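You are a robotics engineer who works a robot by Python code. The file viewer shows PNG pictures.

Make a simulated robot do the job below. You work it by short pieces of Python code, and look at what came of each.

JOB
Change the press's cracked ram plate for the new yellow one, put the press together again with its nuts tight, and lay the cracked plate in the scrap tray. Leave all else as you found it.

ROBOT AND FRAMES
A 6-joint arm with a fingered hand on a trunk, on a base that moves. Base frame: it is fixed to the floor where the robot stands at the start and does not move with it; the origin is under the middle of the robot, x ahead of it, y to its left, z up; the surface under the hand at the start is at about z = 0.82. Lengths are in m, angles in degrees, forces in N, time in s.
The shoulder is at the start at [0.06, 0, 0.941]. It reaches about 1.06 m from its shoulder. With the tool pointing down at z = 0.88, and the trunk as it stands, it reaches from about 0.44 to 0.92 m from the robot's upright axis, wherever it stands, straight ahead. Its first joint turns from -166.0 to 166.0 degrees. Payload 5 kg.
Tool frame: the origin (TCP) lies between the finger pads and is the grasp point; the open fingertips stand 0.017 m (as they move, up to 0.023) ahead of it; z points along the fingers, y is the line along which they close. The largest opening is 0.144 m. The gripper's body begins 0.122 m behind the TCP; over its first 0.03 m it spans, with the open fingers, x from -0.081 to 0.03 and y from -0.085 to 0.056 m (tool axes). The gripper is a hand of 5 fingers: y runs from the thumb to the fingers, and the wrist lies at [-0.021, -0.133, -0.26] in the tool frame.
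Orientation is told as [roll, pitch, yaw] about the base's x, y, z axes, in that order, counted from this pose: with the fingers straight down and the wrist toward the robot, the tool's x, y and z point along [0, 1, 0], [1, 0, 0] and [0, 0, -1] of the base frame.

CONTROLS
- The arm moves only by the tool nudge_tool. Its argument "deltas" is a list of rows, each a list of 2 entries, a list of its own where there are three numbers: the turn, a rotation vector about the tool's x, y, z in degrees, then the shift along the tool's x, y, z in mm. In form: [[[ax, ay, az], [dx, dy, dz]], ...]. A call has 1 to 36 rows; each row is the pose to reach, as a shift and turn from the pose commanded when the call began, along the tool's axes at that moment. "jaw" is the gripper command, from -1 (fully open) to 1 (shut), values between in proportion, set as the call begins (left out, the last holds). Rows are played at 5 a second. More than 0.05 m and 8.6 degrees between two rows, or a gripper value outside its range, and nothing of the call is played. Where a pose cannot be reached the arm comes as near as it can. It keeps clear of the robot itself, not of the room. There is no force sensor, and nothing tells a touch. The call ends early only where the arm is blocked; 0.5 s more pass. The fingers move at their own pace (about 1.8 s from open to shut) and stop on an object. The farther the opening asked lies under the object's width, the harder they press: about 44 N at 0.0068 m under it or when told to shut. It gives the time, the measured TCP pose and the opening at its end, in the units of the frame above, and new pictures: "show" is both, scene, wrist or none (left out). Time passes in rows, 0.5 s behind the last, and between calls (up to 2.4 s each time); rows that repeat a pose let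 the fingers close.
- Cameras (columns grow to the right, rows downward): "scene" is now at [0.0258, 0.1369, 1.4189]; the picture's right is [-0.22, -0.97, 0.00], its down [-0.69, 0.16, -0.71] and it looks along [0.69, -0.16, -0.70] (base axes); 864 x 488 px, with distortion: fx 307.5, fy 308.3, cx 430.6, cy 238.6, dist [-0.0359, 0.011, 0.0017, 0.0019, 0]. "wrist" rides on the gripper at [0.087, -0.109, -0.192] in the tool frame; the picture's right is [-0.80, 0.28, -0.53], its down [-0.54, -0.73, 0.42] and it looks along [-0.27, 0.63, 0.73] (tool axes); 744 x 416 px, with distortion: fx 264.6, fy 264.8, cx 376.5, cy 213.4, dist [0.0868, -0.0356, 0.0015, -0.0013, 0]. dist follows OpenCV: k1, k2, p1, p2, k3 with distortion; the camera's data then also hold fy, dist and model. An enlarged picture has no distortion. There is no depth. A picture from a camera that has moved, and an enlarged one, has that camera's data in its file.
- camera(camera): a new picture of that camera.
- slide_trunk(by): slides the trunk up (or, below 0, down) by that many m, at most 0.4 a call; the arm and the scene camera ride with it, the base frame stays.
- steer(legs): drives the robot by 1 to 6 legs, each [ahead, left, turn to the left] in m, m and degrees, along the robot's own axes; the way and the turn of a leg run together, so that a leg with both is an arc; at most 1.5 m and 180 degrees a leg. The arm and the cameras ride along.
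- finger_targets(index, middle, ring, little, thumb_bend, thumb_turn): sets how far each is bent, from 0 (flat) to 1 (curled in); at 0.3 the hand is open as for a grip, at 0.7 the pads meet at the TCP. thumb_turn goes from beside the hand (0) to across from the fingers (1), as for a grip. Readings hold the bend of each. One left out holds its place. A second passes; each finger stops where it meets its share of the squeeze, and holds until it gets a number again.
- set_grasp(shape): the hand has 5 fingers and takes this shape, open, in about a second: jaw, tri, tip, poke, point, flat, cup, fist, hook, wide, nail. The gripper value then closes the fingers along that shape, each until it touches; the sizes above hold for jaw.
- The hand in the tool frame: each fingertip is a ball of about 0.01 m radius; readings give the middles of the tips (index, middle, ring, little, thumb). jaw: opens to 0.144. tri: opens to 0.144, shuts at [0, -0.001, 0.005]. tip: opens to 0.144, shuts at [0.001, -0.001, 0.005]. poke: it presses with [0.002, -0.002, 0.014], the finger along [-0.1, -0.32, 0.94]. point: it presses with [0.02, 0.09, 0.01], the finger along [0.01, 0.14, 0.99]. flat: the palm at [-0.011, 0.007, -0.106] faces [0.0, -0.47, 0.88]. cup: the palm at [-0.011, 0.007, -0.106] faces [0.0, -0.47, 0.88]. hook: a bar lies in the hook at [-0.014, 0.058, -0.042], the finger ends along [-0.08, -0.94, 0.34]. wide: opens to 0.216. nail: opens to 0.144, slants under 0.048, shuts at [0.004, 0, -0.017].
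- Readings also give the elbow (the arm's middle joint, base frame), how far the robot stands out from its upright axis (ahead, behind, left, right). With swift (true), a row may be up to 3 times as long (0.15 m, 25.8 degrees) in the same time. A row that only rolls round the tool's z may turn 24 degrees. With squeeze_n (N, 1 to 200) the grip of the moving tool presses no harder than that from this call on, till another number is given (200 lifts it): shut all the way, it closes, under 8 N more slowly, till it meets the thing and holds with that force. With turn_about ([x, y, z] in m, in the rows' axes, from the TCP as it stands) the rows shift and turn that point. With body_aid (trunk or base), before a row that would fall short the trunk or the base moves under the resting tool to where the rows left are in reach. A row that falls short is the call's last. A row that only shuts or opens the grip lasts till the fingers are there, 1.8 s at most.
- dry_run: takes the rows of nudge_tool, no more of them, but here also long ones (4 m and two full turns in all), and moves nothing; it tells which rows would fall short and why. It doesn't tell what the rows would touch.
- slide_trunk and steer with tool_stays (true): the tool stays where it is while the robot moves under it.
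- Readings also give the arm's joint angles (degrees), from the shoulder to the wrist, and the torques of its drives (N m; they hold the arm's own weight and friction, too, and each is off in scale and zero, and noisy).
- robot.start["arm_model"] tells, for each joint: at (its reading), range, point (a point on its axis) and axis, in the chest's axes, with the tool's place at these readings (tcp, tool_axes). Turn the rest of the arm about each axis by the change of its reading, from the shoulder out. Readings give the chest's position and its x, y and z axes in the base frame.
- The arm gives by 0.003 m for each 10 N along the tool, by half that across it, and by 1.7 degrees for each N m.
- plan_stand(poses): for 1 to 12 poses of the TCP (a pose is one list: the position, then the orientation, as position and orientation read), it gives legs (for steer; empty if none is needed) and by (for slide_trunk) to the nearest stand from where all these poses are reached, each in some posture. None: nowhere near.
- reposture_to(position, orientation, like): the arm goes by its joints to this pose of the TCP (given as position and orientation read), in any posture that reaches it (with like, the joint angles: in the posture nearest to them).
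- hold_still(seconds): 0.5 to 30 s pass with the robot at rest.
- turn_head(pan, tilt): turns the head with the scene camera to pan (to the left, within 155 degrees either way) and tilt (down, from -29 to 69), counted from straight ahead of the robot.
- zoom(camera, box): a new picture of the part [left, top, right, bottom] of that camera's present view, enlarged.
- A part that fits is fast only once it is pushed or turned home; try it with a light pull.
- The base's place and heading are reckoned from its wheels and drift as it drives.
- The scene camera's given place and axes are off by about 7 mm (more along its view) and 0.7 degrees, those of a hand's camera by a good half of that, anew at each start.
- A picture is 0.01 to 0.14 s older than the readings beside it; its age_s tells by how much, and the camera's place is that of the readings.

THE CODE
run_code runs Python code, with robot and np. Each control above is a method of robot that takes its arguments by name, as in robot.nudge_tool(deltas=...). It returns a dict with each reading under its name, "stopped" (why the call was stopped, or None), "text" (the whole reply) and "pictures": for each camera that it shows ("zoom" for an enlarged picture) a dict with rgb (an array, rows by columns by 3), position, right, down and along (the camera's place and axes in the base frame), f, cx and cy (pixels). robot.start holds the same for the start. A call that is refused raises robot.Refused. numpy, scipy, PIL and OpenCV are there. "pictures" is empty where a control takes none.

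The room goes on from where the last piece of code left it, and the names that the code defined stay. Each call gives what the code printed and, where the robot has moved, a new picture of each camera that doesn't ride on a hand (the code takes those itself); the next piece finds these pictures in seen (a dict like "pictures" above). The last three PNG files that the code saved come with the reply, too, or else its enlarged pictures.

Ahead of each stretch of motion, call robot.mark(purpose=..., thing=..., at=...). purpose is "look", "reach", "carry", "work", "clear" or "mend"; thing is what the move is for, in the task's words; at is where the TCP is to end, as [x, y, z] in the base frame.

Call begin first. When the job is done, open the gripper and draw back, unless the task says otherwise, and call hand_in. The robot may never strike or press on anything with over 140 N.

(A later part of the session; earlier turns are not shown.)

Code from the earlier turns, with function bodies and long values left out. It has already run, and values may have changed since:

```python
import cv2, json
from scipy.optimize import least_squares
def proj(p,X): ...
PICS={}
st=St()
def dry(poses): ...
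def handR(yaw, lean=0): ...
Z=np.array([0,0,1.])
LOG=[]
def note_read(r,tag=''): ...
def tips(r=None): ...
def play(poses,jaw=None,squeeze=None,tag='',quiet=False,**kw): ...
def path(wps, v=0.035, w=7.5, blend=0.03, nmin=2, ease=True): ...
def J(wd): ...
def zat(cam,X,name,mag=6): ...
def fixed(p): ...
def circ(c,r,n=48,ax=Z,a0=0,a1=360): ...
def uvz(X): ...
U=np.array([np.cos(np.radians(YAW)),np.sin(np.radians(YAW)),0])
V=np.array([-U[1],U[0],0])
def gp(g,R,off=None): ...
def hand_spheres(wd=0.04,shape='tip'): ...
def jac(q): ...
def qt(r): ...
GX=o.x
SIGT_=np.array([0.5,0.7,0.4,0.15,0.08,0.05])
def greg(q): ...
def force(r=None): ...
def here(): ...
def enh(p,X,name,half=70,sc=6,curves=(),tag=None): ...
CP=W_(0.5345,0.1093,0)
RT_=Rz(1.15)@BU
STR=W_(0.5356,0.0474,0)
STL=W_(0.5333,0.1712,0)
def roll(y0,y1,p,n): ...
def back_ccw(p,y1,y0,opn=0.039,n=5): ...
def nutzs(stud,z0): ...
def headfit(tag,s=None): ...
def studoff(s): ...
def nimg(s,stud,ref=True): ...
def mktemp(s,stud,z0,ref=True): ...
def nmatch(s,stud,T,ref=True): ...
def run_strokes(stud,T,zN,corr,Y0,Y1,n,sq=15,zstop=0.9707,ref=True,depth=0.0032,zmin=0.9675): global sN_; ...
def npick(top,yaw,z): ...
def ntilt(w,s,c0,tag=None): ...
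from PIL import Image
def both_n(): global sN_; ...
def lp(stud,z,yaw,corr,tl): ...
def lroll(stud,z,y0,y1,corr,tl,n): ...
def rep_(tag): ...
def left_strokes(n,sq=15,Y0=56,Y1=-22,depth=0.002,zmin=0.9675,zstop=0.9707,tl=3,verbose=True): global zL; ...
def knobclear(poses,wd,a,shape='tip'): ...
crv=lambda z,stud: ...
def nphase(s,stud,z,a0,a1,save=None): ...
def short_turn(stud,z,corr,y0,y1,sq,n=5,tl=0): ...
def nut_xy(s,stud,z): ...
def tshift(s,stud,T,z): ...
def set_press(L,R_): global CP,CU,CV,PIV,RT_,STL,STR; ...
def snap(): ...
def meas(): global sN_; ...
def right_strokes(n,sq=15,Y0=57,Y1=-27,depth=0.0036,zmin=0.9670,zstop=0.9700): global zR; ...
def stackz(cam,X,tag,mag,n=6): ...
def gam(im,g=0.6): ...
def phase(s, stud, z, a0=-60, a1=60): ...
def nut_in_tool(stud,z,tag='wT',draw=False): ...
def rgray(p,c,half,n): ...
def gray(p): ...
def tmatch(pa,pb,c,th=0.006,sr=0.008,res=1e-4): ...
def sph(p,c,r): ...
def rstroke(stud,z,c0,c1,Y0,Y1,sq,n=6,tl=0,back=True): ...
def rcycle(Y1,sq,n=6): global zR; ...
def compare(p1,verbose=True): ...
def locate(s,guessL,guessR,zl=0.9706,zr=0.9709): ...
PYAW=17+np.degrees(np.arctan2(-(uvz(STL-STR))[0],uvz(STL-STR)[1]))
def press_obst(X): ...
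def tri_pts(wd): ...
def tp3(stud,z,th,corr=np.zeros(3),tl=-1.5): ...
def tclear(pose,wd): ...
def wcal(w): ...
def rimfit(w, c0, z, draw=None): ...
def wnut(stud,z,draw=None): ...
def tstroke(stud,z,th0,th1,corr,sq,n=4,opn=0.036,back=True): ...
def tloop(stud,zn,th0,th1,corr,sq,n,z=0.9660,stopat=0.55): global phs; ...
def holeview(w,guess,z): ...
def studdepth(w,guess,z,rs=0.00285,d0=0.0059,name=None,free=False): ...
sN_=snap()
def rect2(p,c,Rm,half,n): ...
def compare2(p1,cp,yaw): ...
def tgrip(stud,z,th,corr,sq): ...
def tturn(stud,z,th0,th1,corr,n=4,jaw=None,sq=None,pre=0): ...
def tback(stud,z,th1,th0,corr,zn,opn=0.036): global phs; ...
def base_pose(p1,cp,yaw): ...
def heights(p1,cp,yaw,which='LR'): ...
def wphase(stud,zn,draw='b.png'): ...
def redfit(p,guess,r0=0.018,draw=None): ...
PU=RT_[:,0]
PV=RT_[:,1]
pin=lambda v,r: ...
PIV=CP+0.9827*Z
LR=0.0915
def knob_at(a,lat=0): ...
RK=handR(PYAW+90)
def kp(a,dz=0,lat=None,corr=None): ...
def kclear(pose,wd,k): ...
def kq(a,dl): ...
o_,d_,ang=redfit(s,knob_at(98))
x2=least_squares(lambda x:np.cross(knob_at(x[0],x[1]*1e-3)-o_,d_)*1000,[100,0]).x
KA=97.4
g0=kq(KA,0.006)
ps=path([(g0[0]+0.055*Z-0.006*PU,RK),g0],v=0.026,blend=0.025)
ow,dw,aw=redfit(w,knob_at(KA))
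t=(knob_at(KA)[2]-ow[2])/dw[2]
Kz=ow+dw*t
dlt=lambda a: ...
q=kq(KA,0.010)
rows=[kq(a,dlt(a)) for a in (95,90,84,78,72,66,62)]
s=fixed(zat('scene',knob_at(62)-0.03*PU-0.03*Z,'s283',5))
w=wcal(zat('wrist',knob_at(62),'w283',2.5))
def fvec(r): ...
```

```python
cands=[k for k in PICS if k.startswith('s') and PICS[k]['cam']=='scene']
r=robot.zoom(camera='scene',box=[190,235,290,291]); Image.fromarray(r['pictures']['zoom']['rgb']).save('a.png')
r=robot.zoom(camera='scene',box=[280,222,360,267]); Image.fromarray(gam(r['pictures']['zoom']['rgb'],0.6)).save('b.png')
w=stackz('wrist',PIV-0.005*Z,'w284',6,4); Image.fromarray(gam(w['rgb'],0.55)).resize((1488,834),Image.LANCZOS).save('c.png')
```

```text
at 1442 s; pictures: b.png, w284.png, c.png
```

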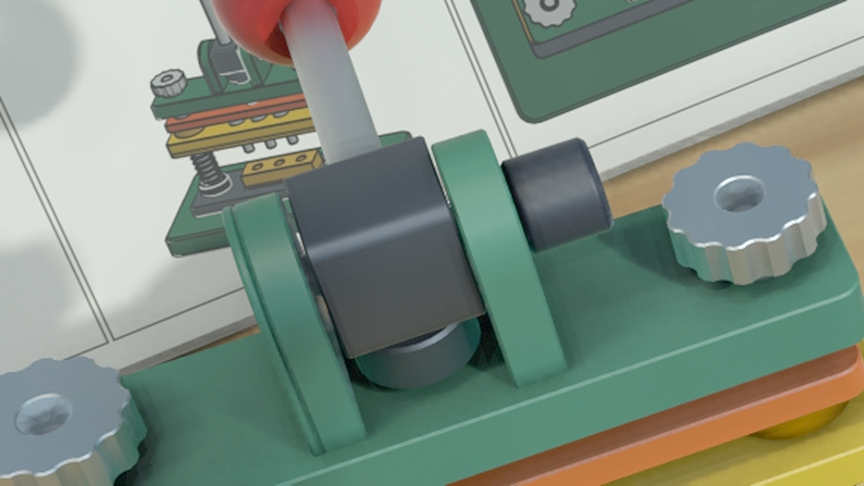

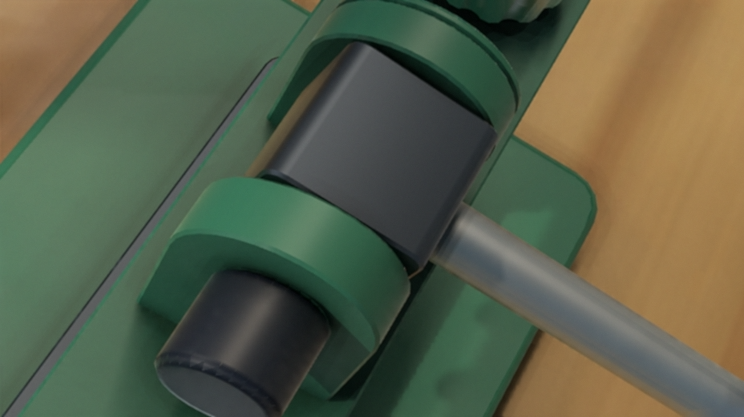

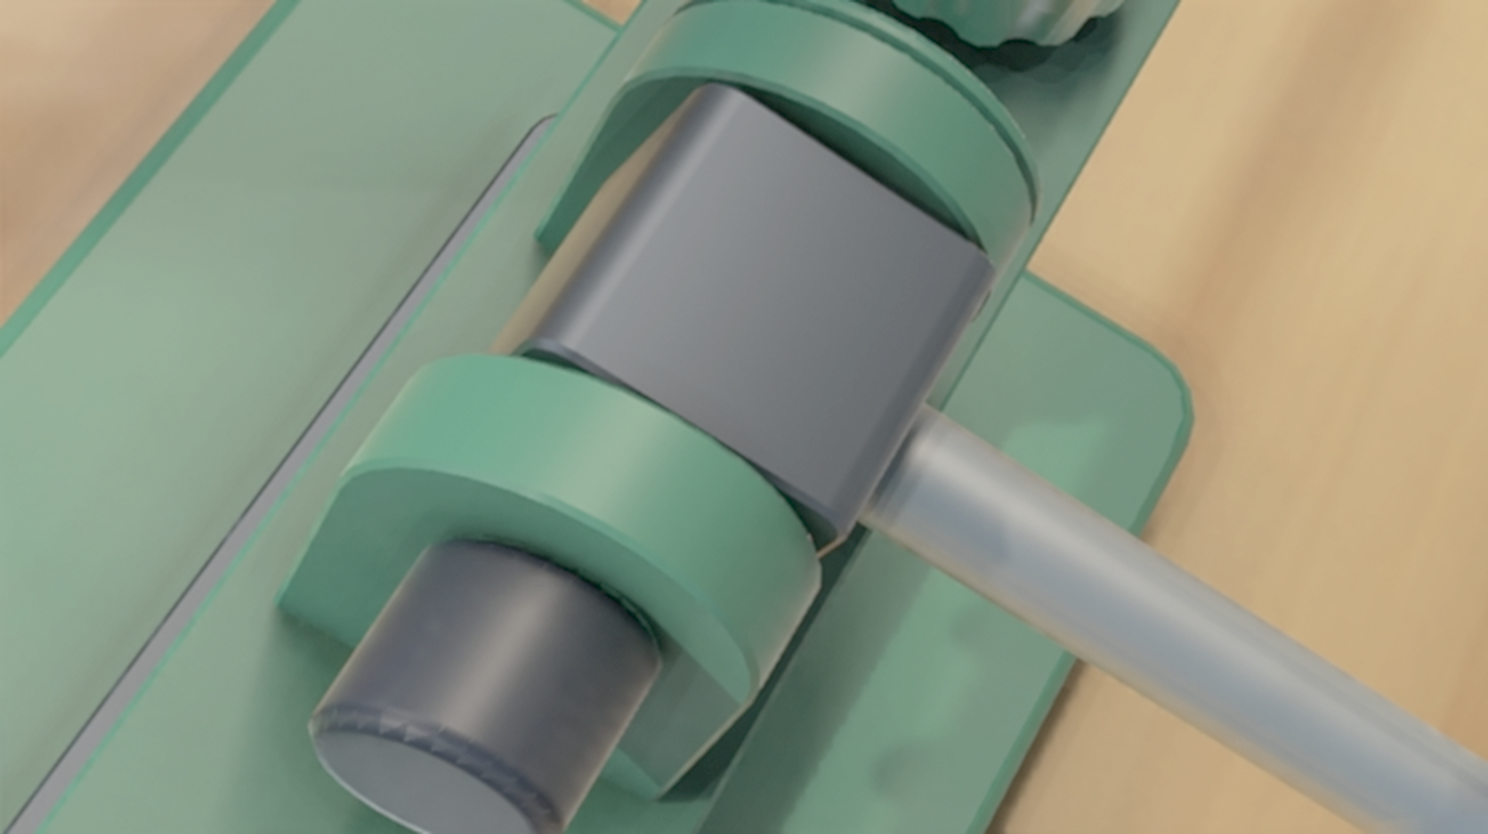

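```python
lst=[]
for k,p in PICS.items():
    rd=p.get('read'); t=rd['clock'] if isinstance(rd,dict) else None
    if t and 425<t<612 and p['cam']=='scene': lst.append((t,k,fvec(rd).round(0),uvz(np.array(rd['position'])).round(4)))
for l in sorted(lst,key=lambda x:x[0]): print(l)
```

```text
Traceback (most recent call last):
  File "code452", line 3, in <module>
    rd=p.get('read'); t=rd['clock'] if isinstance(rd,dict) else None
                        ~~^^^^^^^^^
KeyError: 'clock'
at 1442 s; pictures: none, as the robot has not moved
```

```python
p=PICS['s240a']; print({k:(type(v),) for k,v in p.items()}); print(p['read'],p['tcp'])
for i in (125,126,127,128,129,131,132,133,134,135,136,156,157,158,166,167,177,181,182,183):
    r=LOG[i]['r']; ks=[k for k,p in PICS.items() if 'tcp' in p and np.allclose(p['tcp'][0],r['position'],atol=2e-5)]
    print(i,r['clock'],fvec(r).round(0),uvz(np.array(r['position'])).round(4),ks)
```

```text
{'position': (<class 'numpy.ndarray'>,), 'right': (<class 'numpy.ndarray'>,), 'down': (<class 'numpy.ndarray'>,), 'along': (<class 'numpy.ndarray'>,), 'f': (<class 'float'>,), 'cx': (<class 'float'>,), 'cy': (<class 'float'>,), 'age_s': (<class 'float'>,), 'rgb': (<class 'numpy.ndarray'>,), 'cam': (<class 'str'>,), 'read': (<class 'dict'>,), 'tcp': (<class 'tuple'>,), 'tips': (<class 'numpy.ndarray'>,)}
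{'position': None, 'orientation': None} (array([0.4814, 0.2525, 1.0135]), array([[-0.9462, -0.3172,  0.0645],
       [-0.3145,  0.948 ,  0.0491],
       [-0.0767,  0.0262, -0.9967]]))
125 442.0 [ 0.  0. -0.] [0.5379 0.1128 0.9825] ['w48a']
126 444.2 [ 1.  0. -1.] [0.5377 0.1127 0.9111] []
127 445.9 [-21.  -5.  46.] [0.534  0.1123 0.9282] ['w49a', 's49a']
128 450.0 [-0.  0.  0.] [0.5344 0.1128 0.9392] ['w50a', 's50a']
129 450.9 [-1. -0. -0.] [0.5359 0.1139 0.9469] []
131 457.4 [ 0. -0. -1.] [0.5359 0.1139 0.9467] ['w51a', 'w52a']
132 459.7 [ 1. -1. 15.] [0.5361 0.1116 0.9118] []
133 462.3 [ 4. -0. -2.] [0.5357 0.1103 0.9085] ['w54a', 's54a', 'w54b']
134 463.1 [ 2. -1. -2.] [0.5353 0.1103 0.9083] ['w55a', 's55a']
135 464.4 [ 2.  1. 22.] [0.5375 0.1142 0.9276] ['w56a', 's56a']
136 469.7 [-1. -0.  1.] [0.5354 0.1128 0.9354] ['w57a', 'c2_s', 'wc2a', 'sc2a']
156 529.0 [-1. -1.  2.] [0.5376 0.0493 0.9361] ['w72a', 's72a']
157 530.9 [-1. -9. 20.] [0.5374 0.0448 0.928 ] ['w73a', 's73a']
158 537.4 [-0.  0. -0.] [0.5375 0.0477 0.9285] []
166 555.0 [ 1. -7. 20.] [0.5377 0.0477 0.9371] []
167 555.7 [ 4. -4. 20.] [0.5379 0.0477 0.9395] []
177 571.0 [ -6. -10.  18.] [0.5376 0.1118 0.9167] ['w83a', 's83a']
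181 605.5 [-1.  0. 18.] [0.5373 0.114  0.9241] []
182 606.5 [ 0.  0. 16.] [0.5376 0.1126 0.9279] []
183 607.4 [-1.  1. 13.] [0.5381 0.1127 0.9278] []
at 1442 s; pictures: none, as the robot has not moved
```

```python
def front(p,u,v0,v1,z0,z1,res=2e-4):
    vs=np.arange(v1,v0,-res); zs=np.arange(z1,z0,-res); Zz,Vv=np.meshgrid(zs,vs,indexing='ij'); X=u*U+Vv[...,None]*V+Zz[...,None]*Z
    uv=proj(p,X.reshape(-1,3)).reshape(*Zz.shape,2).astype(np.float32); return cv2.remap(p['rgb'],uv[...,0],uv[...,1],cv2.INTER_CUBIC)
ims=[]
for k in ('s49a','s50a','s54a','s56a','s72a','s73a'):
    im=front(fixed(PICS[k]),0.516,0.02,0.20,0.84,0.93,2.5e-4).copy(); cv2.putText(im,k,(5,20),0,0.7,(255,255,0),2)
    for zz in (0.90,0.89,0.88): y=int((0.93-zz)/2.5e-4); im[y,::6]=(255,0,0)
    ims.append(im)
Image.fromarray(np.vstack([np.hstack(ims[i:i+2]) for i in (0,2,4)])).save('a.png')
```

```text
at 1442 s; pictures: a.png
```

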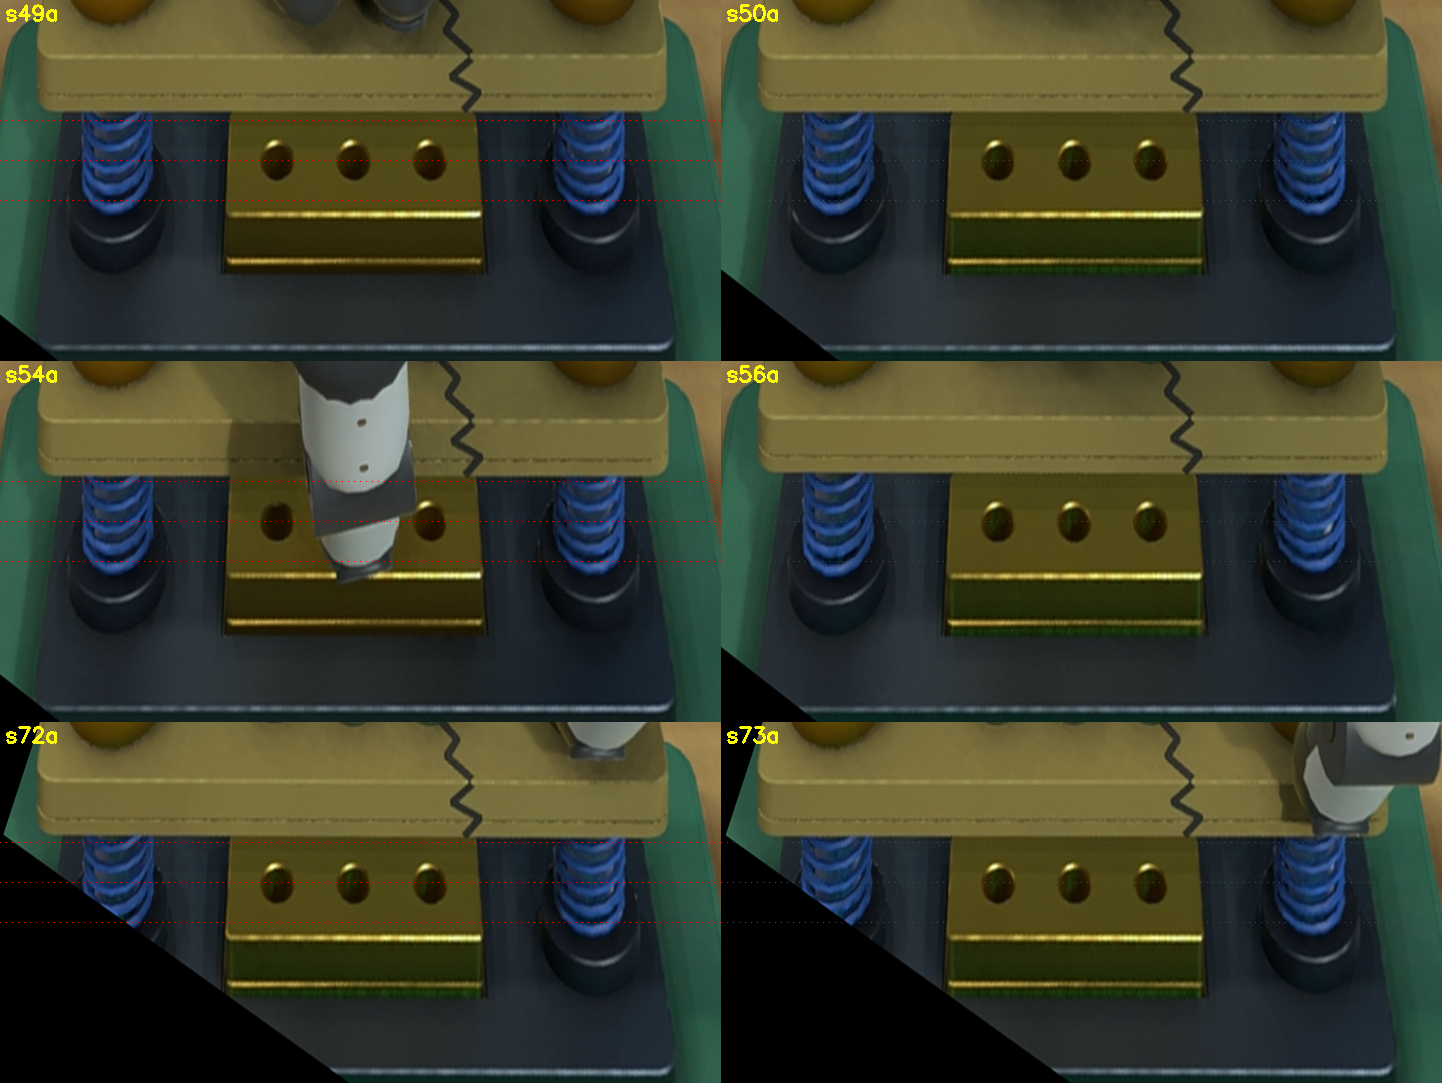

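```python
def tip_pts(wd):
    S,r=hand_spheres(wd,'tip'); h=wd/2+0.01
    ex_=[(np.array([x,h+0.001,0.0165]),0.0015) for x in (-0.004,0,0.004)]+[(np.array([x,-h-0.001,0.0160]),0.0015) for x in (-0.005,0,0.005)]
    return np.vstack([S]+[e[0] for e in ex_]),np.r_[r,[e[1] for e in ex_]]
def pobst(X,a=0,lift=0):
    o_=press_obst(X-lift*Z); k=knob_at(a)+lift*Z
    o_['knob']=np.linalg.norm(X-k,axis=1)-0.0155
    t=np.clip((X-PIV)@(k-PIV)/LR**2,0,1); o_['shaft']=np.linalg.norm(X-PIV-t[:,None]*(k-PIV),axis=1)-0.0045
    return o_
def pclear(pose,wd,a=0,shape='tip',lift=0):
    S,r=tip_pts(wd) if shape=='tip' else tri_pts(wd); X=pose[0]+S@pose[1].T
    if shape=='tri':
        S2,r2=hand_spheres(wd,'tri'); m=S2[:,2]<-0.045; X=np.vstack([X,pose[0]+S2[m]@pose[1].T]); r=np.r_[r,r2[m]]
    return {k:round(float((d-r).min())*1000) for k,d in pobst(X,a,lift).items()}
OTP=np.array([0.0004,-0.0003,0.005])
def npp(stud,z,th,lean=0,corr=np.zeros(3)): return gp(stud+z*Z+corr,handR(PYAW+th,lean),OTP)
for nm,stud,leans in (('L',STL,(15,22,30,42)),('R',STR,(0,-10,-20))):
    for ln in leans:
        row=[]
        for th in (-50,-45,-40,-30,-15,0,15,30,40,45,50):
            c=pclear(npp(stud,0.9685,th,ln),0.039); row.append('%d:%d/%d/%d'%(th,min(c['knob'],c['shaft']),min(c['ears'],c['pin']),pclear(npp(stud,0.9685,th,ln),0.0286)['head']))
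        print(nm,ln,' '.join(row))
print(robot.start['arm_model'])
```

```text
L 15 -50:-19/6/-1 -45:-17/8/0 -40:-14/11/0 -30:-5/16/2 -15:1/24/3 0:3/27/3 15:2/22/3 30:5/15/2 40:9/10/1 45:12/7/0 50:15/5/-1
L 22 -50:-9/6/-1 -45:-6/8/-1 -40:-3/11/0 -30:4/16/2 -15:10/24/3 0:12/30/3 15:12/22/3 30:13/15/2 40:15/10/0 45:16/8/0 50:17/5/-1
L 30 -50:1/6/-1 -45:4/8/-1 -40:7/11/0 -30:14/16/2 -15:19/24/3 0:21/30/3 15:23/23/3 30:24/15/2 40:24/10/0 45:24/8/-1 50:24/6/-1
L 42 -50:14/6/0 -45:17/8/0 -40:20/10/0 -30:26/14/1 -15:32/22/3 0:34/30/3 15:35/22/3 30:37/14/1 40:34/10/0 45:32/8/0 50:30/6/0
R 0 -50:-7/0/0 -45:-2/4/0 -40:3/7/0 -30:12/12/1 -15:25/18/3 0:23/23/3 15:19/20/3 30:10/14/1 40:3/9/0 45:0/5/0 50:-3/2/0
R -10 -50:11/3/0 -45:16/5/0 -40:20/8/1 -30:29/12/2 -15:41/18/3 0:43/23/3 15:39/20/3 30:30/14/1 40:23/10/0 45:20/7/0 50:16/5/0
R -20 -50:27/4/-1 -45:31/6/0 -40:35/8/1 -30:40/12/2 -15:47/18/3 0:54/24/3 15:48/20/3 30:41/14/2 40:36/10/0 45:33/8/-1 50:30/5/-1
{'at': [4.78, -16.96, 0.0, 114.97, -9.84, 52.64, -20.59], 'range': [[-164.0, 164.0], [-84.0, 118.0], [0.0, 0.0], [2.0, 147.0], [-164.0, 164.0], [-164.0, 164.0], [-172.0, 172.0]], 'point': [[0.0597, -0.0003, -0.1714], [0.0596, -0.0003, 0.0003], [0.0288, 0.0022, 0.1018], [-0.006, 0.005, 0.35], [0.129, -0.0063, 0.3705], [0.4043, -0.0293, 0.3318], [0.4464, -0.0293, 0.2759]], 'axis': [[0.0004, 0.0004, -1.0], [0.0834, 0.9965, 0.0004], [0.0, 0.0, 0.0], [0.0834, 0.9965, 0.0004], [0.9869, -0.0825, -0.139], [0.5442, 0.8107, -0.2157], [0.6022, 0.0003, -0.7984]], 'slides': [False, False, False, False, False, False, False], 'tcp': [0.5377, -0.0079, 0.0716], 'tool_axes': [[0.0, 1.0, 0.0004], [1.0, 0.0, 0.0004], [0.0004, 0.0004, -1.0]]}
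at 1442 s; pictures: none, as the robot has not moved
```

```python
s=stackz('scene',PIV+0.02*PU,'s285',6,4); o_,d_,ang=redfit(s,knob_at(97)); x2=least_squares(lambda x:np.cross(knob_at(x[0],x[1]*1e-3)-o_,d_)*1000,[100,0]).x; print(x2)
w=wcal(PICS['w284'])|{'rgb':stackz('wrist',PIV-0.005*Z,'w284',6,3)['rgb']}
def hub(a,h,rho,v):
    e1=np.sin(np.radians(a))*PU+np.cos(np.radians(a))*Z; e2=np.cos(np.radians(a))*PU-np.sin(np.radians(a))*Z; pts=[]
    for k,(s1,s2) in enumerate(((1,1),(-1,1),(-1,-1),(1,-1))):
        for t in np.radians(np.linspace(90*k,90*k+90,7)): pts.append(PIV+v*PV+(s1*(h-rho)+rho*np.cos(t))*e1+(s2*(h-rho)+rho*np.sin(t))*e2)
    return np.array(pts+pts[:1])
cv_=[hub(x2[0],0.012,0.002,v) for v in (-0.012,0.012)]+[circ(CP+0.9695*Z,0.011),circ(CP+0.956*Z,0.011)]
enh(w,PIV,'a.png',half=190,sc=2.6,curves=cv_); enh(s,PIV-0.005*Z,'b.png',half=110,sc=4.5,curves=cv_)
```

```text
[95.106  -0.0009]
at 1442 s; pictures: w284.png, a.png, b.png
```

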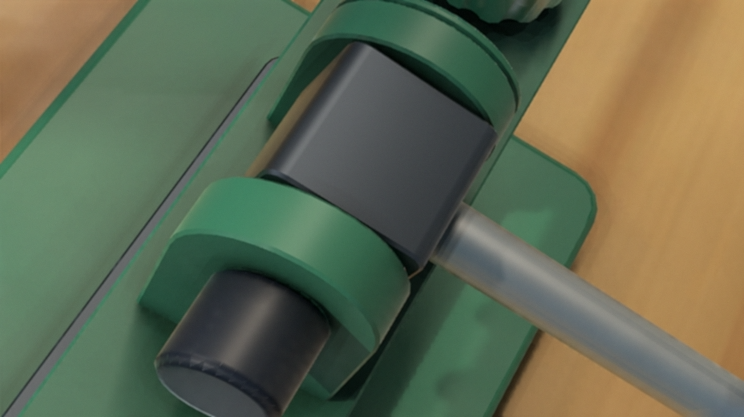

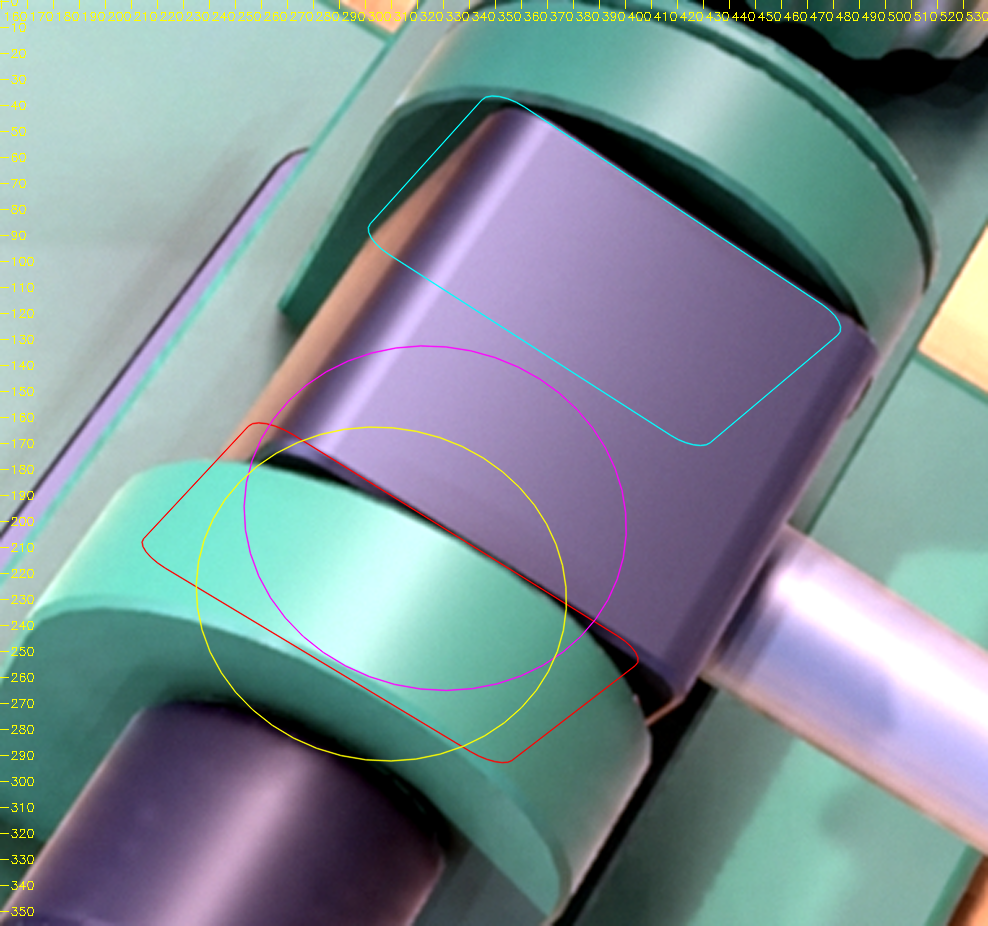

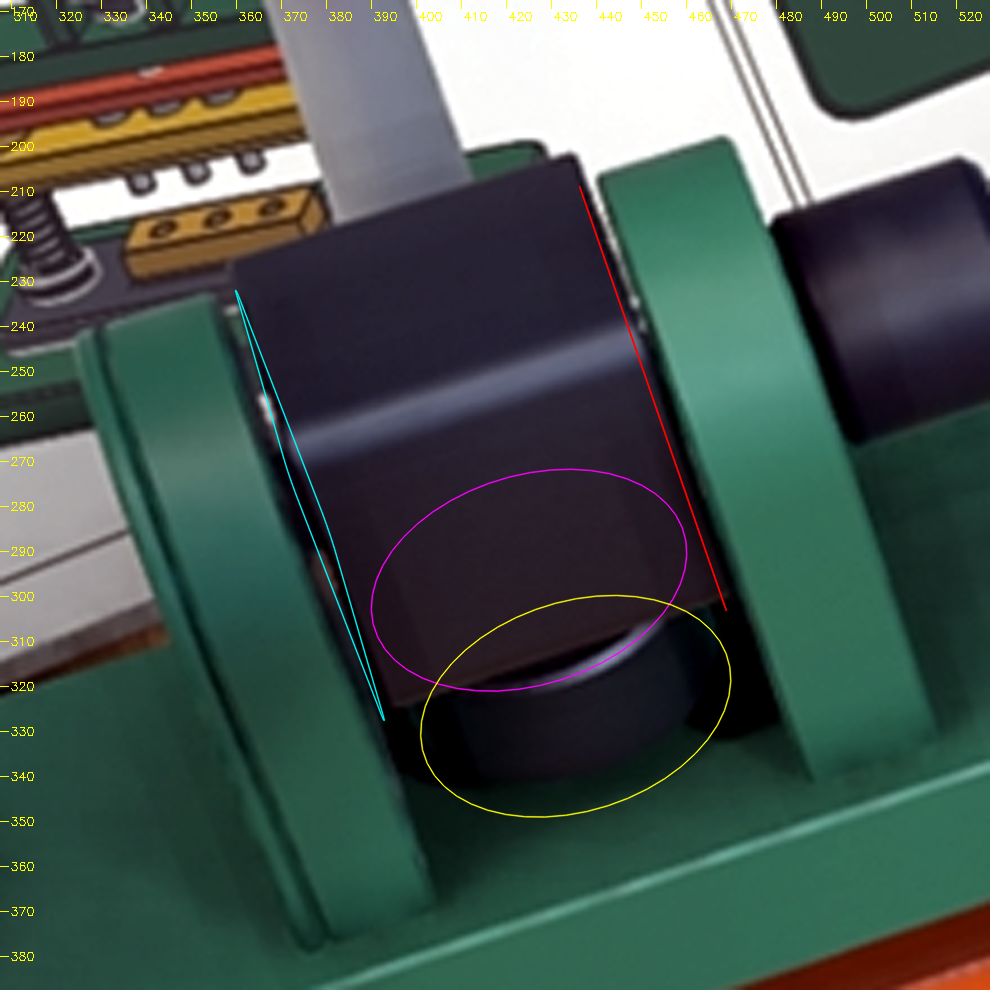

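```python
KA=95.1; KL=0.0
CL=0.0018*U+0.0003*V
qL=npp(STL,0.9680,-39,0,CL)
y1=PYAW-39
m1=(st.p*0.6+qL[0]*0.4,handR(PYAW+35)); m1[0][2]=1.036
m2=(st.p*0.12+qL[0]*0.88,handR(PYAW-22)); m2[0][2]=1.026
m3=(qL[0]+0.03*Z,handR(y1+3))
ps=path([m1,m2,m3,qL],v=0.026,w=8.3,blend=0.015)
for p in ps: print(uvz(p[0]).round(4),pclear(p,0.042,KA),pclear(p,0.10,KA)['ears'])
print(dry(ps+[npp(STL,0.968,t,0,CL) for t in (-20,0,20,39)]))
```

```text
[0.6122 0.1017 1.0241] {'head': 75, 'ears': 55, 'pin': 66, 'knob': 28, 'shaft': 36} 63
[0.6092 0.1042 1.0253] {'head': 72, 'ears': 50, 'pin': 61, 'knob': 29, 'shaft': 36} 54
[0.6048 0.108  1.0271] {'head': 68, 'ears': 42, 'pin': 54, 'knob': 32, 'shaft': 34} 43
[0.6004 0.1118 1.0289] {'head': 65, 'ears': 36, 'pin': 48, 'knob': 37, 'shaft': 32} 32
[0.596  0.1156 1.0307] {'head': 63, 'ears': 30, 'pin': 43, 'knob': 40, 'shaft': 31} 22
[0.5916 0.1194 1.0326] {'head': 62, 'ears': 25, 'pin': 40, 'knob': 42, 'shaft': 31} 17
[0.5872 0.1232 1.0344] {'head': 62, 'ears': 22, 'pin': 39, 'knob': 43, 'shaft': 32} 19
[0.5826 0.1272 1.0355] {'head': 62, 'ears': 20, 'pin': 40, 'knob': 45, 'shaft': 33} 20
[0.5776 0.1315 1.0345] {'head': 61, 'ears': 19, 'pin': 40, 'knob': 45, 'shaft': 33} 19
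[0.5725 0.1359 1.0331] {'head': 60, 'ears': 18, 'pin': 42, 'knob': 45, 'shaft': 34} 18
[0.5673 0.1403 1.0317] {'head': 58, 'ears': 17, 'pin': 47, 'knob': 45, 'shaft': 37} 19
[0.5622 0.1448 1.0303] {'head': 57, 'ears': 20, 'pin': 53, 'knob': 47, 'shaft': 42} 25
[0.5571 0.1492 1.0289] {'head': 55, 'ears': 25, 'pin': 60, 'knob': 49, 'shaft': 46} 34
[0.552  0.1536 1.0275] {'head': 54, 'ears': 31, 'pin': 67, 'knob': 52, 'shaft': 45} 44
[0.5469 0.158  1.0243] {'head': 51, 'ears': 28, 'pin': 63, 'knob': 54, 'shaft': 42} 46
[0.5417 0.1625 1.0135] {'head': 40, 'ears': 19, 'pin': 56, 'knob': 54, 'shaft': 37} 34
[0.538  0.1657 0.997 ] {'head': 25, 'ears': 13, 'pin': 45, 'knob': 48, 'shaft': 30} 25
[0.5375 0.1661 0.9813] {'head': 10, 'ears': 12, 'pin': 30, 'knob': 41, 'shaft': 23} 22
[0.5375 0.1661 0.973 ] {'head': 4, 'ears': 11, 'pin': 22, 'knob': 38, 'shaft': 19} 14
every row is in reach
fingertips at the last pose, as now bent (base frame): [[0.467, 0.341, 0.967], [0.487, 0.325, 0.968], [0.487, 0.288, 1.056], [0.499, 0.276, 1.065], [0.451, 0.299, 0.969]]
at 1442 s; pictures: scene
```

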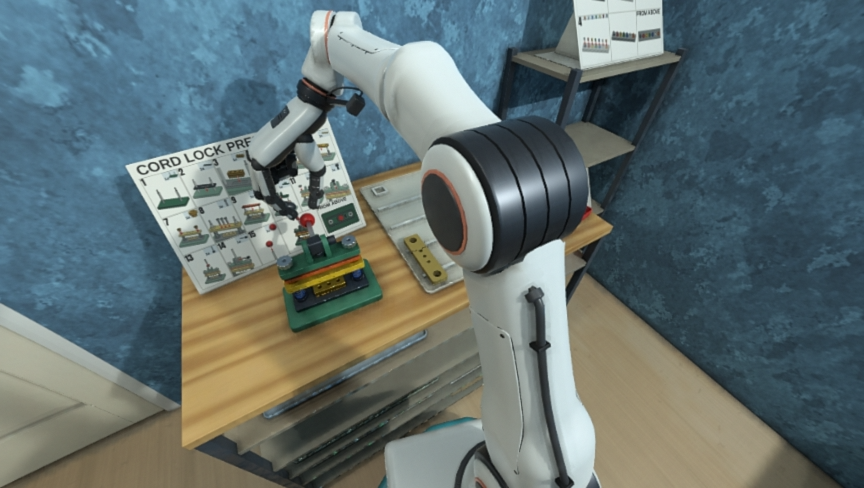

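```python
sT=stackz('scene',CP+0.92*Z,'s286',5.0,5)
for nm,g in (('L',STL),('R',STR)):
    c=nut_xy(sT,g,0.9704); c2,ph=rimfit(sT,c,0.9704); print(nm,uvz(c).round(4),'phase %.1f'%ph)
TLt=mktemp(sT,STL,0.9704,False); TRt=mktemp(sT,STR,0.9704,False)
robot.mark(purpose="mend",thing="left nut (back it off to free the lever)",at=[float(x) for x in qL[0]])
r=robot.set_grasp(shape='tip'); note_read(r)
play(ps,jaw=J(0.040),quiet=True); rep_('at left'); print(st.mp[2])
w,c,phs=wphase(STL,0.9704); print(phs,'nut top in tool',st.mR.T@(c+0.9704*Z-st.mp)*1000)
```

```text
L [0.5361 0.1663 0.    ] phase 10.6
R [0.5283 0.0427 0.    ] phase 23.1
  at left: t 1447 err [-1.2 -0.5 -0.6] w 0.0437 tips [[0.6, 30.2, 5.0], [0.0, -31.7, 3.5]] F uvz [ 0.5  0.3 -1.3] M [-0.12 -0.1  -0.02]
0.9724
10.563857038929578 nut top in tool [-0.6179  0.6177  2.0032]
at 1447 s; pictures: scene, s286.png, wT.png, b.png
```

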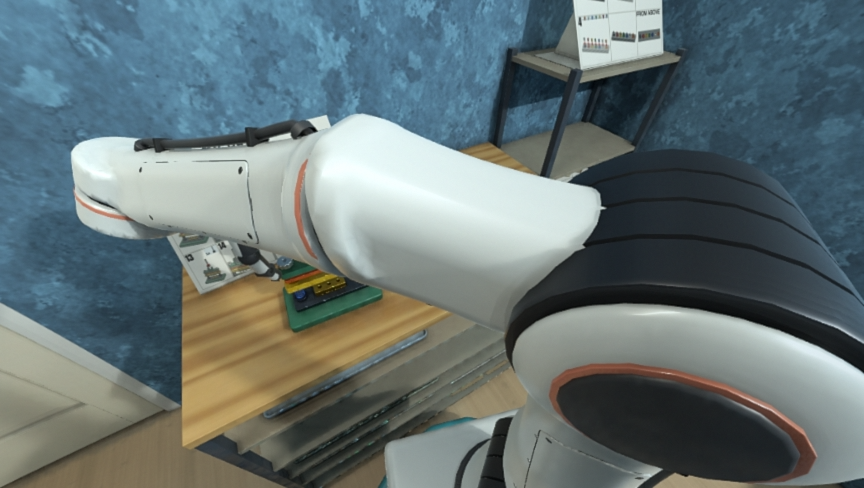

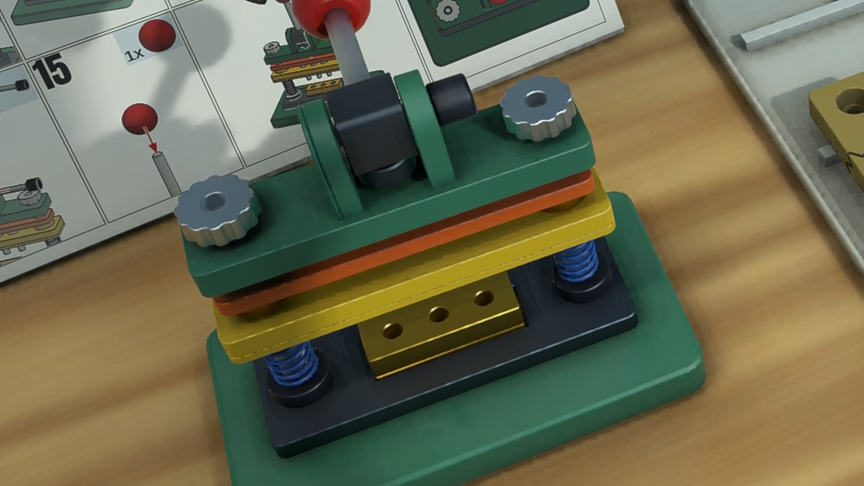

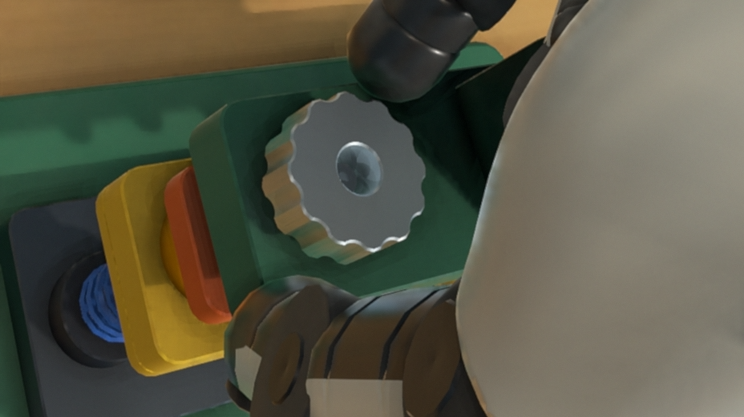

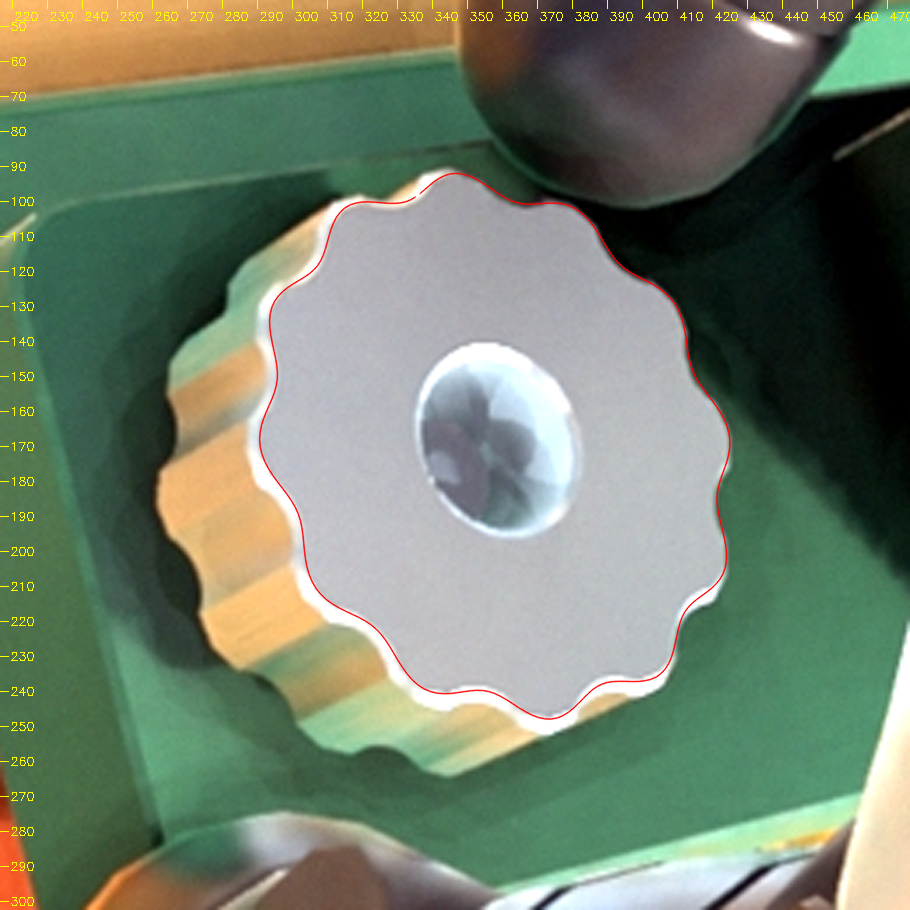

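```python
def tt(): return 'tips %s'%(tips()[[0,4]]*1000).round(1).tolist()
robot.mark(purpose="work",thing="left nut (back it off to free the lever)",at=[float(x) for x in npp(STL,0.9695,39,0,CL)[0]])
play([here(),here()]+[npp(STL,0.9683,t,0,CL) for t in (-36,-31,-26,-21)],jaw=1,squeeze=30,quiet=True); rep_('break'); print(st.mp[2])
w,c,ph=wphase(STL,0.9704); print('turned ccw %.1f'%((phs-ph+5)%30-5))
```

```text
break: t 1449 err [-2.4 -0.6 -0.2] w 0.0167 tips [[5.3, 18.3, 5.1], [-0.7, -16.9, 4.2]] F uvz [-4.5 -0.5 -0.1] M [ 0.16  0.04 -0.09]
0.9731
turned ccw 8.0
at 1450 s; pictures: scene, wT.png, b.png
```

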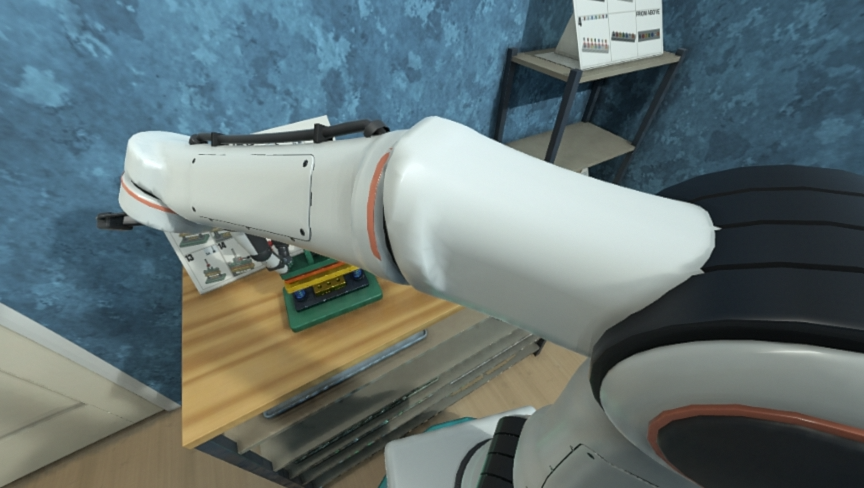

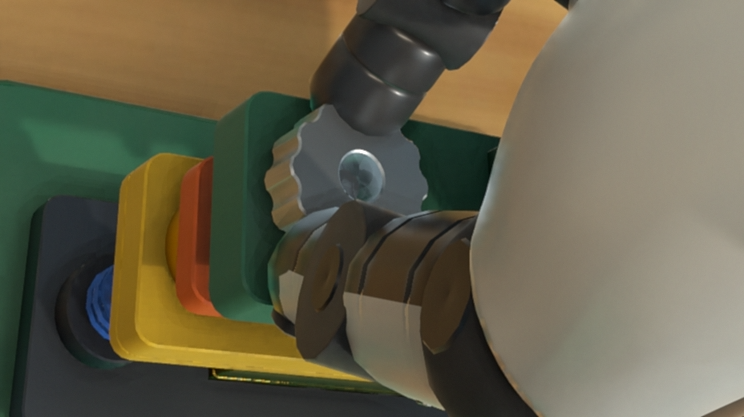

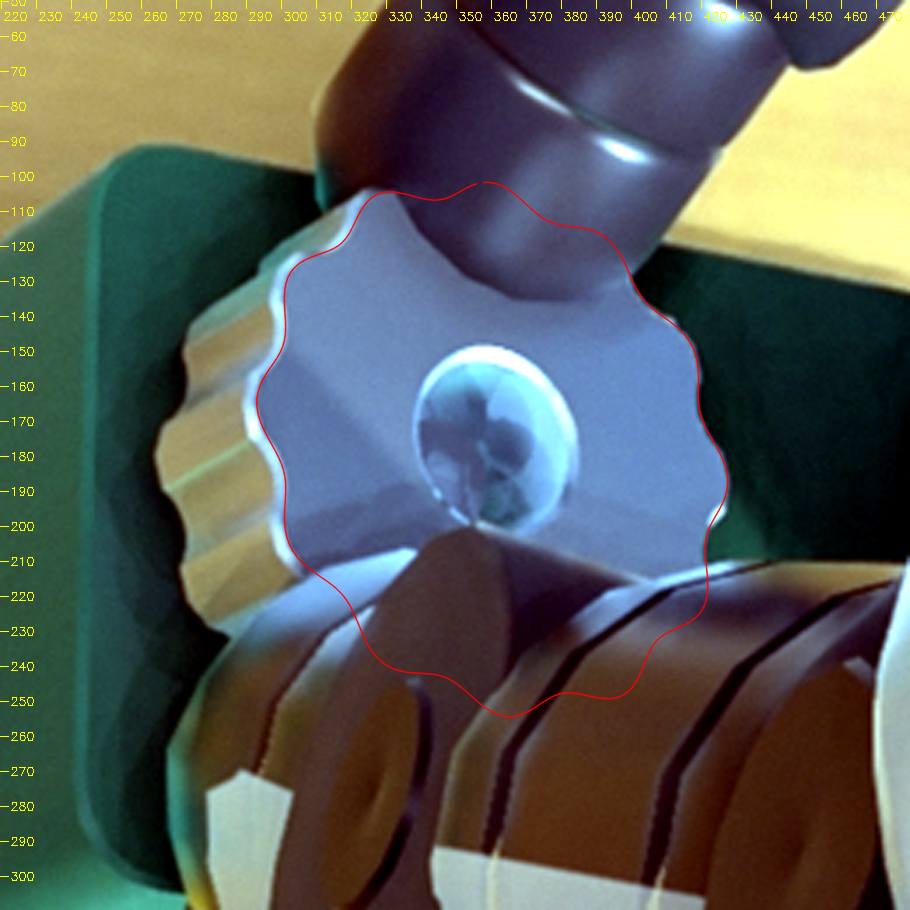

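```python
def rollth(stud,z0,z1,t0,t1,corr,n,lean=0):
    w=np.ones(n); w[0]=w[-1]=0.6; s_=np.cumsum(w)/w.sum(); return [npp(stud,z0+(z1-z0)*t,t0+(t1-t0)*t,lean,corr) for t in s_]
play(rollth(STL,0.9683,0.9686,-21,39,CL,5),jaw=1,squeeze=16,quiet=True); rep_('turn'); print(st.mp[2])
def hts(tag='sN'):
    global sN_
    sN_=fixed(zat('scene',CP+0.92*Z,tag,5.0)); a=nmatch(sN_,STL,TLt,False); b=nmatch(sN_,STR,TRt,False)
    d,q=tmatch(sT,sN_,CP+RT_@np.array([-0.021,-0.078,0])+0.846*Z,0.008,sr=0.006); d2,q2=tmatch(sT,sN_,CP+RT_@np.array([-0.022,0.076,0])+0.846*Z,0.006,sr=0.006)
    print('  left +%.2f (lat %.1f q %.2f) right +%.2f (lat %.1f q %.2f) | base shift R %s L %s q %.2f %.2f'%((a[0]-0.9704)*1000,a[1][1]*1000,a[2],(b[0]-0.9704)*1000,b[1][1]*1000,b[2],(d*1000).round(2),(d2*1000).round(2),q,q2))
    return (a[0]-0.9704-(d2@TLt['ray'])/(TLt['ray']@TLt['ray'])),(b[0]-0.9704-(d@TRt['ray'])/(TRt['ray']@TRt['ray'])),a[2],b[2]
print(hts())
```

```text
turn: t 1454 err [-0.5 -0.6  0.5] w 0.0166 tips [[0.5, 17.6, 5.0], [0.9, -17.6, 3.3]] F uvz [-7.1 -3.1  1.3] M [-0.25  0.04 -0.18]
0.9741
  left +8.69 (lat 0.8 q 0.32) right +0.08 (lat 0.1 q 0.86) | base shift R [ 0.12 -0.06] L [ 0.08 -0.01] q 0.99 0.94
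(np.float64(0.00862014829616862), np.float64(-3.980931781882712e-05), 0.3207184970378876, 0.8608022332191467)
at 1455 s; pictures: scene, sN.png
```

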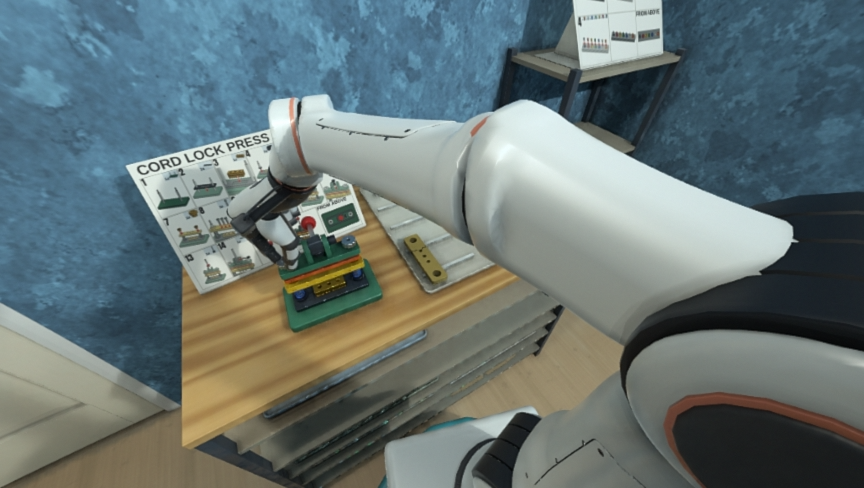

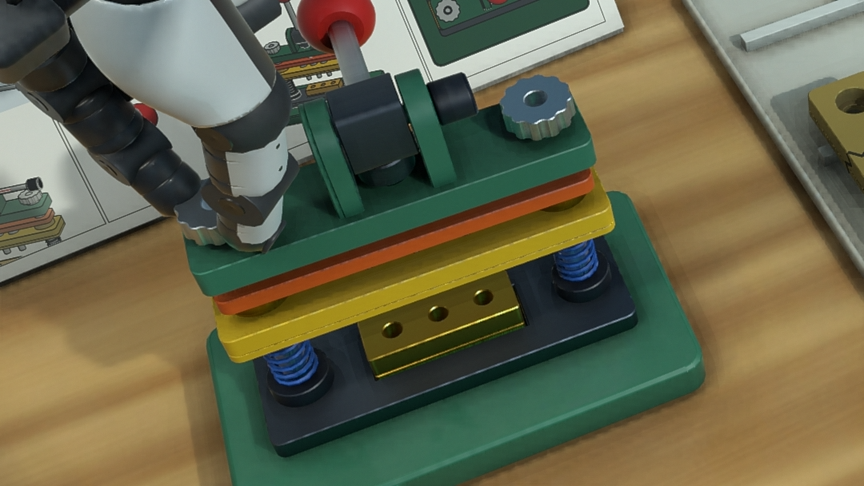

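```python
def loosen(stud,corr,t0,t1,z,sq=15,n=6):
    # back to t0 with open fingers, then turn to t1
    play([here(),npp(stud,z,t1-4,0,corr)]+rollth(stud,z,z,t1-4,t0,corr,n-1),jaw=J(0.039),quiet=True); e0=(uvz(st.mp-st.p)*1000).round(1)
    if st.bad: return
    play([here()]+rollth(stud,z,z+0.0003,t0,t1,corr,n),jaw=1,squeeze=sq,quiet=True); print('  t %.0f back err %s | turn z %.4f err %s'%(st.r['clock'],e0,st.mp[2],(uvz(st.mp-st.p)*1000).round(1)),tt(),force())
CL=0.0014*U+0.0003*V
for i in range(4):
    loosen(STL,CL,-39,39,0.9684+0.00025*i)
    if st.bad or abs(tips()[4][0])>0.006 or abs(tips()[0][0])>0.006: break
play([here()],jaw=J(0.040),quiet=True); print(hts())
```

```text
t 1463 back err [-3.4  0.   0.3] | turn z 0.9732 err [ 0.  -0.2 -0.5] tips [[0.7, 20.8, 4.3], [-0.6, -20.4, 4.5]] F uvz [ 1.6 -2.6 -1.5] M [-0.26  0.02 -0.07]
  t 1470 back err [-2.9  1.4  0.4] | turn z 0.9745 err [-1.6 -0.8  0.6] tips [[-0.6, 22.5, 6.4], [-1.1, -20.6, 4.5]] F uvz [ 1.5 -5.8  1. ] M [-0.31 -0.12 -0.26]
  t 1475 back err [-0.6 -0.3  0.9] | turn z 0.9739 err [-2.3 -0.3 -0.3] tips [[0.9, 19.8, 6.3], [0.9, -21.9, 4.2]] F uvz [-0.1 -0.9 -1.6] M [-0.16 -0.15 -0.22]
  t 1481 back err [-2.6 -0.8  1.9] | turn z 0.9755 err [-0.1 -0.4  1. ] tips [[0.6, 20.5, 5.8], [-0.9, -22.2, 3.5]] F uvz [ 4.1 -2.2  1.5] M [-0.23 -0.1  -0.16]
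  left +1.22 (lat 0.2 q 0.79) right +0.08 (lat 0.1 q 0.91) | base shift R [ 0.08 -0.03] L [ 0.1  -0.04] q 0.99 0.97
(np.float64(0.001135017713529542), np.float64(-3.6330813987750738e-06), 0.7873867154121399, 0.9064812660217285)
at 1483 s; pictures: scene, sN.png
```

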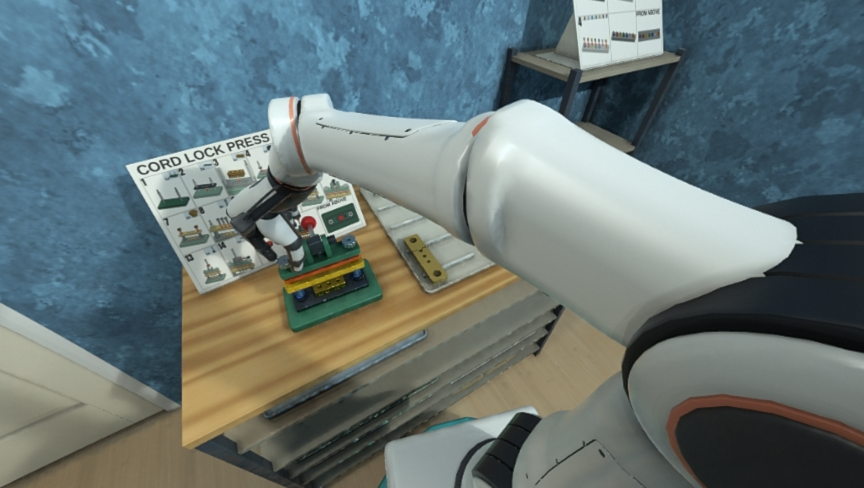

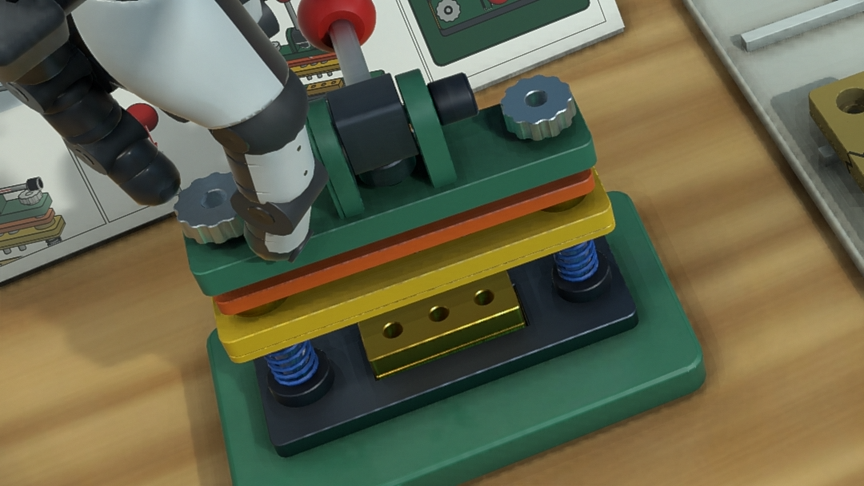

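```python
CR=0.0017*U+0.0002*V
qR=npp(STR,0.9680,-43,0,CR)
m0=(st.p+0.036*Z,handR(PYAW+34))
m1=(st.p*0.8+qR[0]*0.2,handR(PYAW+20)); m1[0][2]=1.030
m2=(st.p*0.2+qR[0]*0.8,handR(PYAW-24)); m2[0][2]=1.030
m3=(qR[0]+0.036*Z,handR(PYAW-38))
ps=path([m0,m1,m2,m3,qR],v=0.026,w=8.3,blend=0.014)
cl=[pclear(p,0.040,KA) for p in ps]; print(len(ps),{k:min(c[k] for c in cl) for k in cl[0]})
if min(min(c['ears'],c['pin'],c['knob']) for c in cl)>=4:
    robot.mark(purpose="mend",thing="right nut (back it off to free the lever)",at=[float(x) for x in qR[0]])
    play(ps,quiet=True); rep_('at right'); print(st.mp[2])
    w,c,phs=wphase(STR,0.9704); print(phs,'nut top in tool',st.mR.T@(c+0.9704*Z-st.mp)*1000)
```

```text
14 {'head': 0, 'ears': 4, 'pin': 3, 'knob': 48, 'shaft': 27}
at 1483 s; pictures: none, as the robot has not moved
```

```python
qR=npp(STR,0.9680,-41,0,CR)
m0=(st.p+0.040*Z,handR(PYAW+33))
m1=(st.p*0.85+qR[0]*0.15,handR(PYAW+20)); m1[0][2]=1.032
m2=(st.p*0.12+qR[0]*0.88,handR(PYAW-20)); m2[0][2]=1.032
m3=(qR[0]+0.036*Z-0.002*PV,handR(PYAW-32))
ps=path([m0,m1,m2,m3,qR],v=0.026,w=8.3,blend=0.012)
cl=[pclear(p,0.040,KA) for p in ps]; print(len(ps),[min(c['ears'],c['pin']) for c in cl])
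if min(min(c['ears'],c['pin'],c['knob']) for c in cl)>=5:
    robot.mark(purpose="mend",thing="right nut (back it off to free the lever)",at=[float(x) for x in qR[0]])
    play(ps,quiet=True); rep_('at right'); print(st.mp[2])
    w,c,phs=wphase(STR,0.9704); print(phs,'nut top in tool',st.mR.T@(c+0.9704*Z-st.mp)*1000)
```

```text
13 [9, 11, 16, 18, 20, 21, 21, 20, 20, 16, 9, 4, 5]
at 1483 s; pictures: none, as the robot has not moved
```

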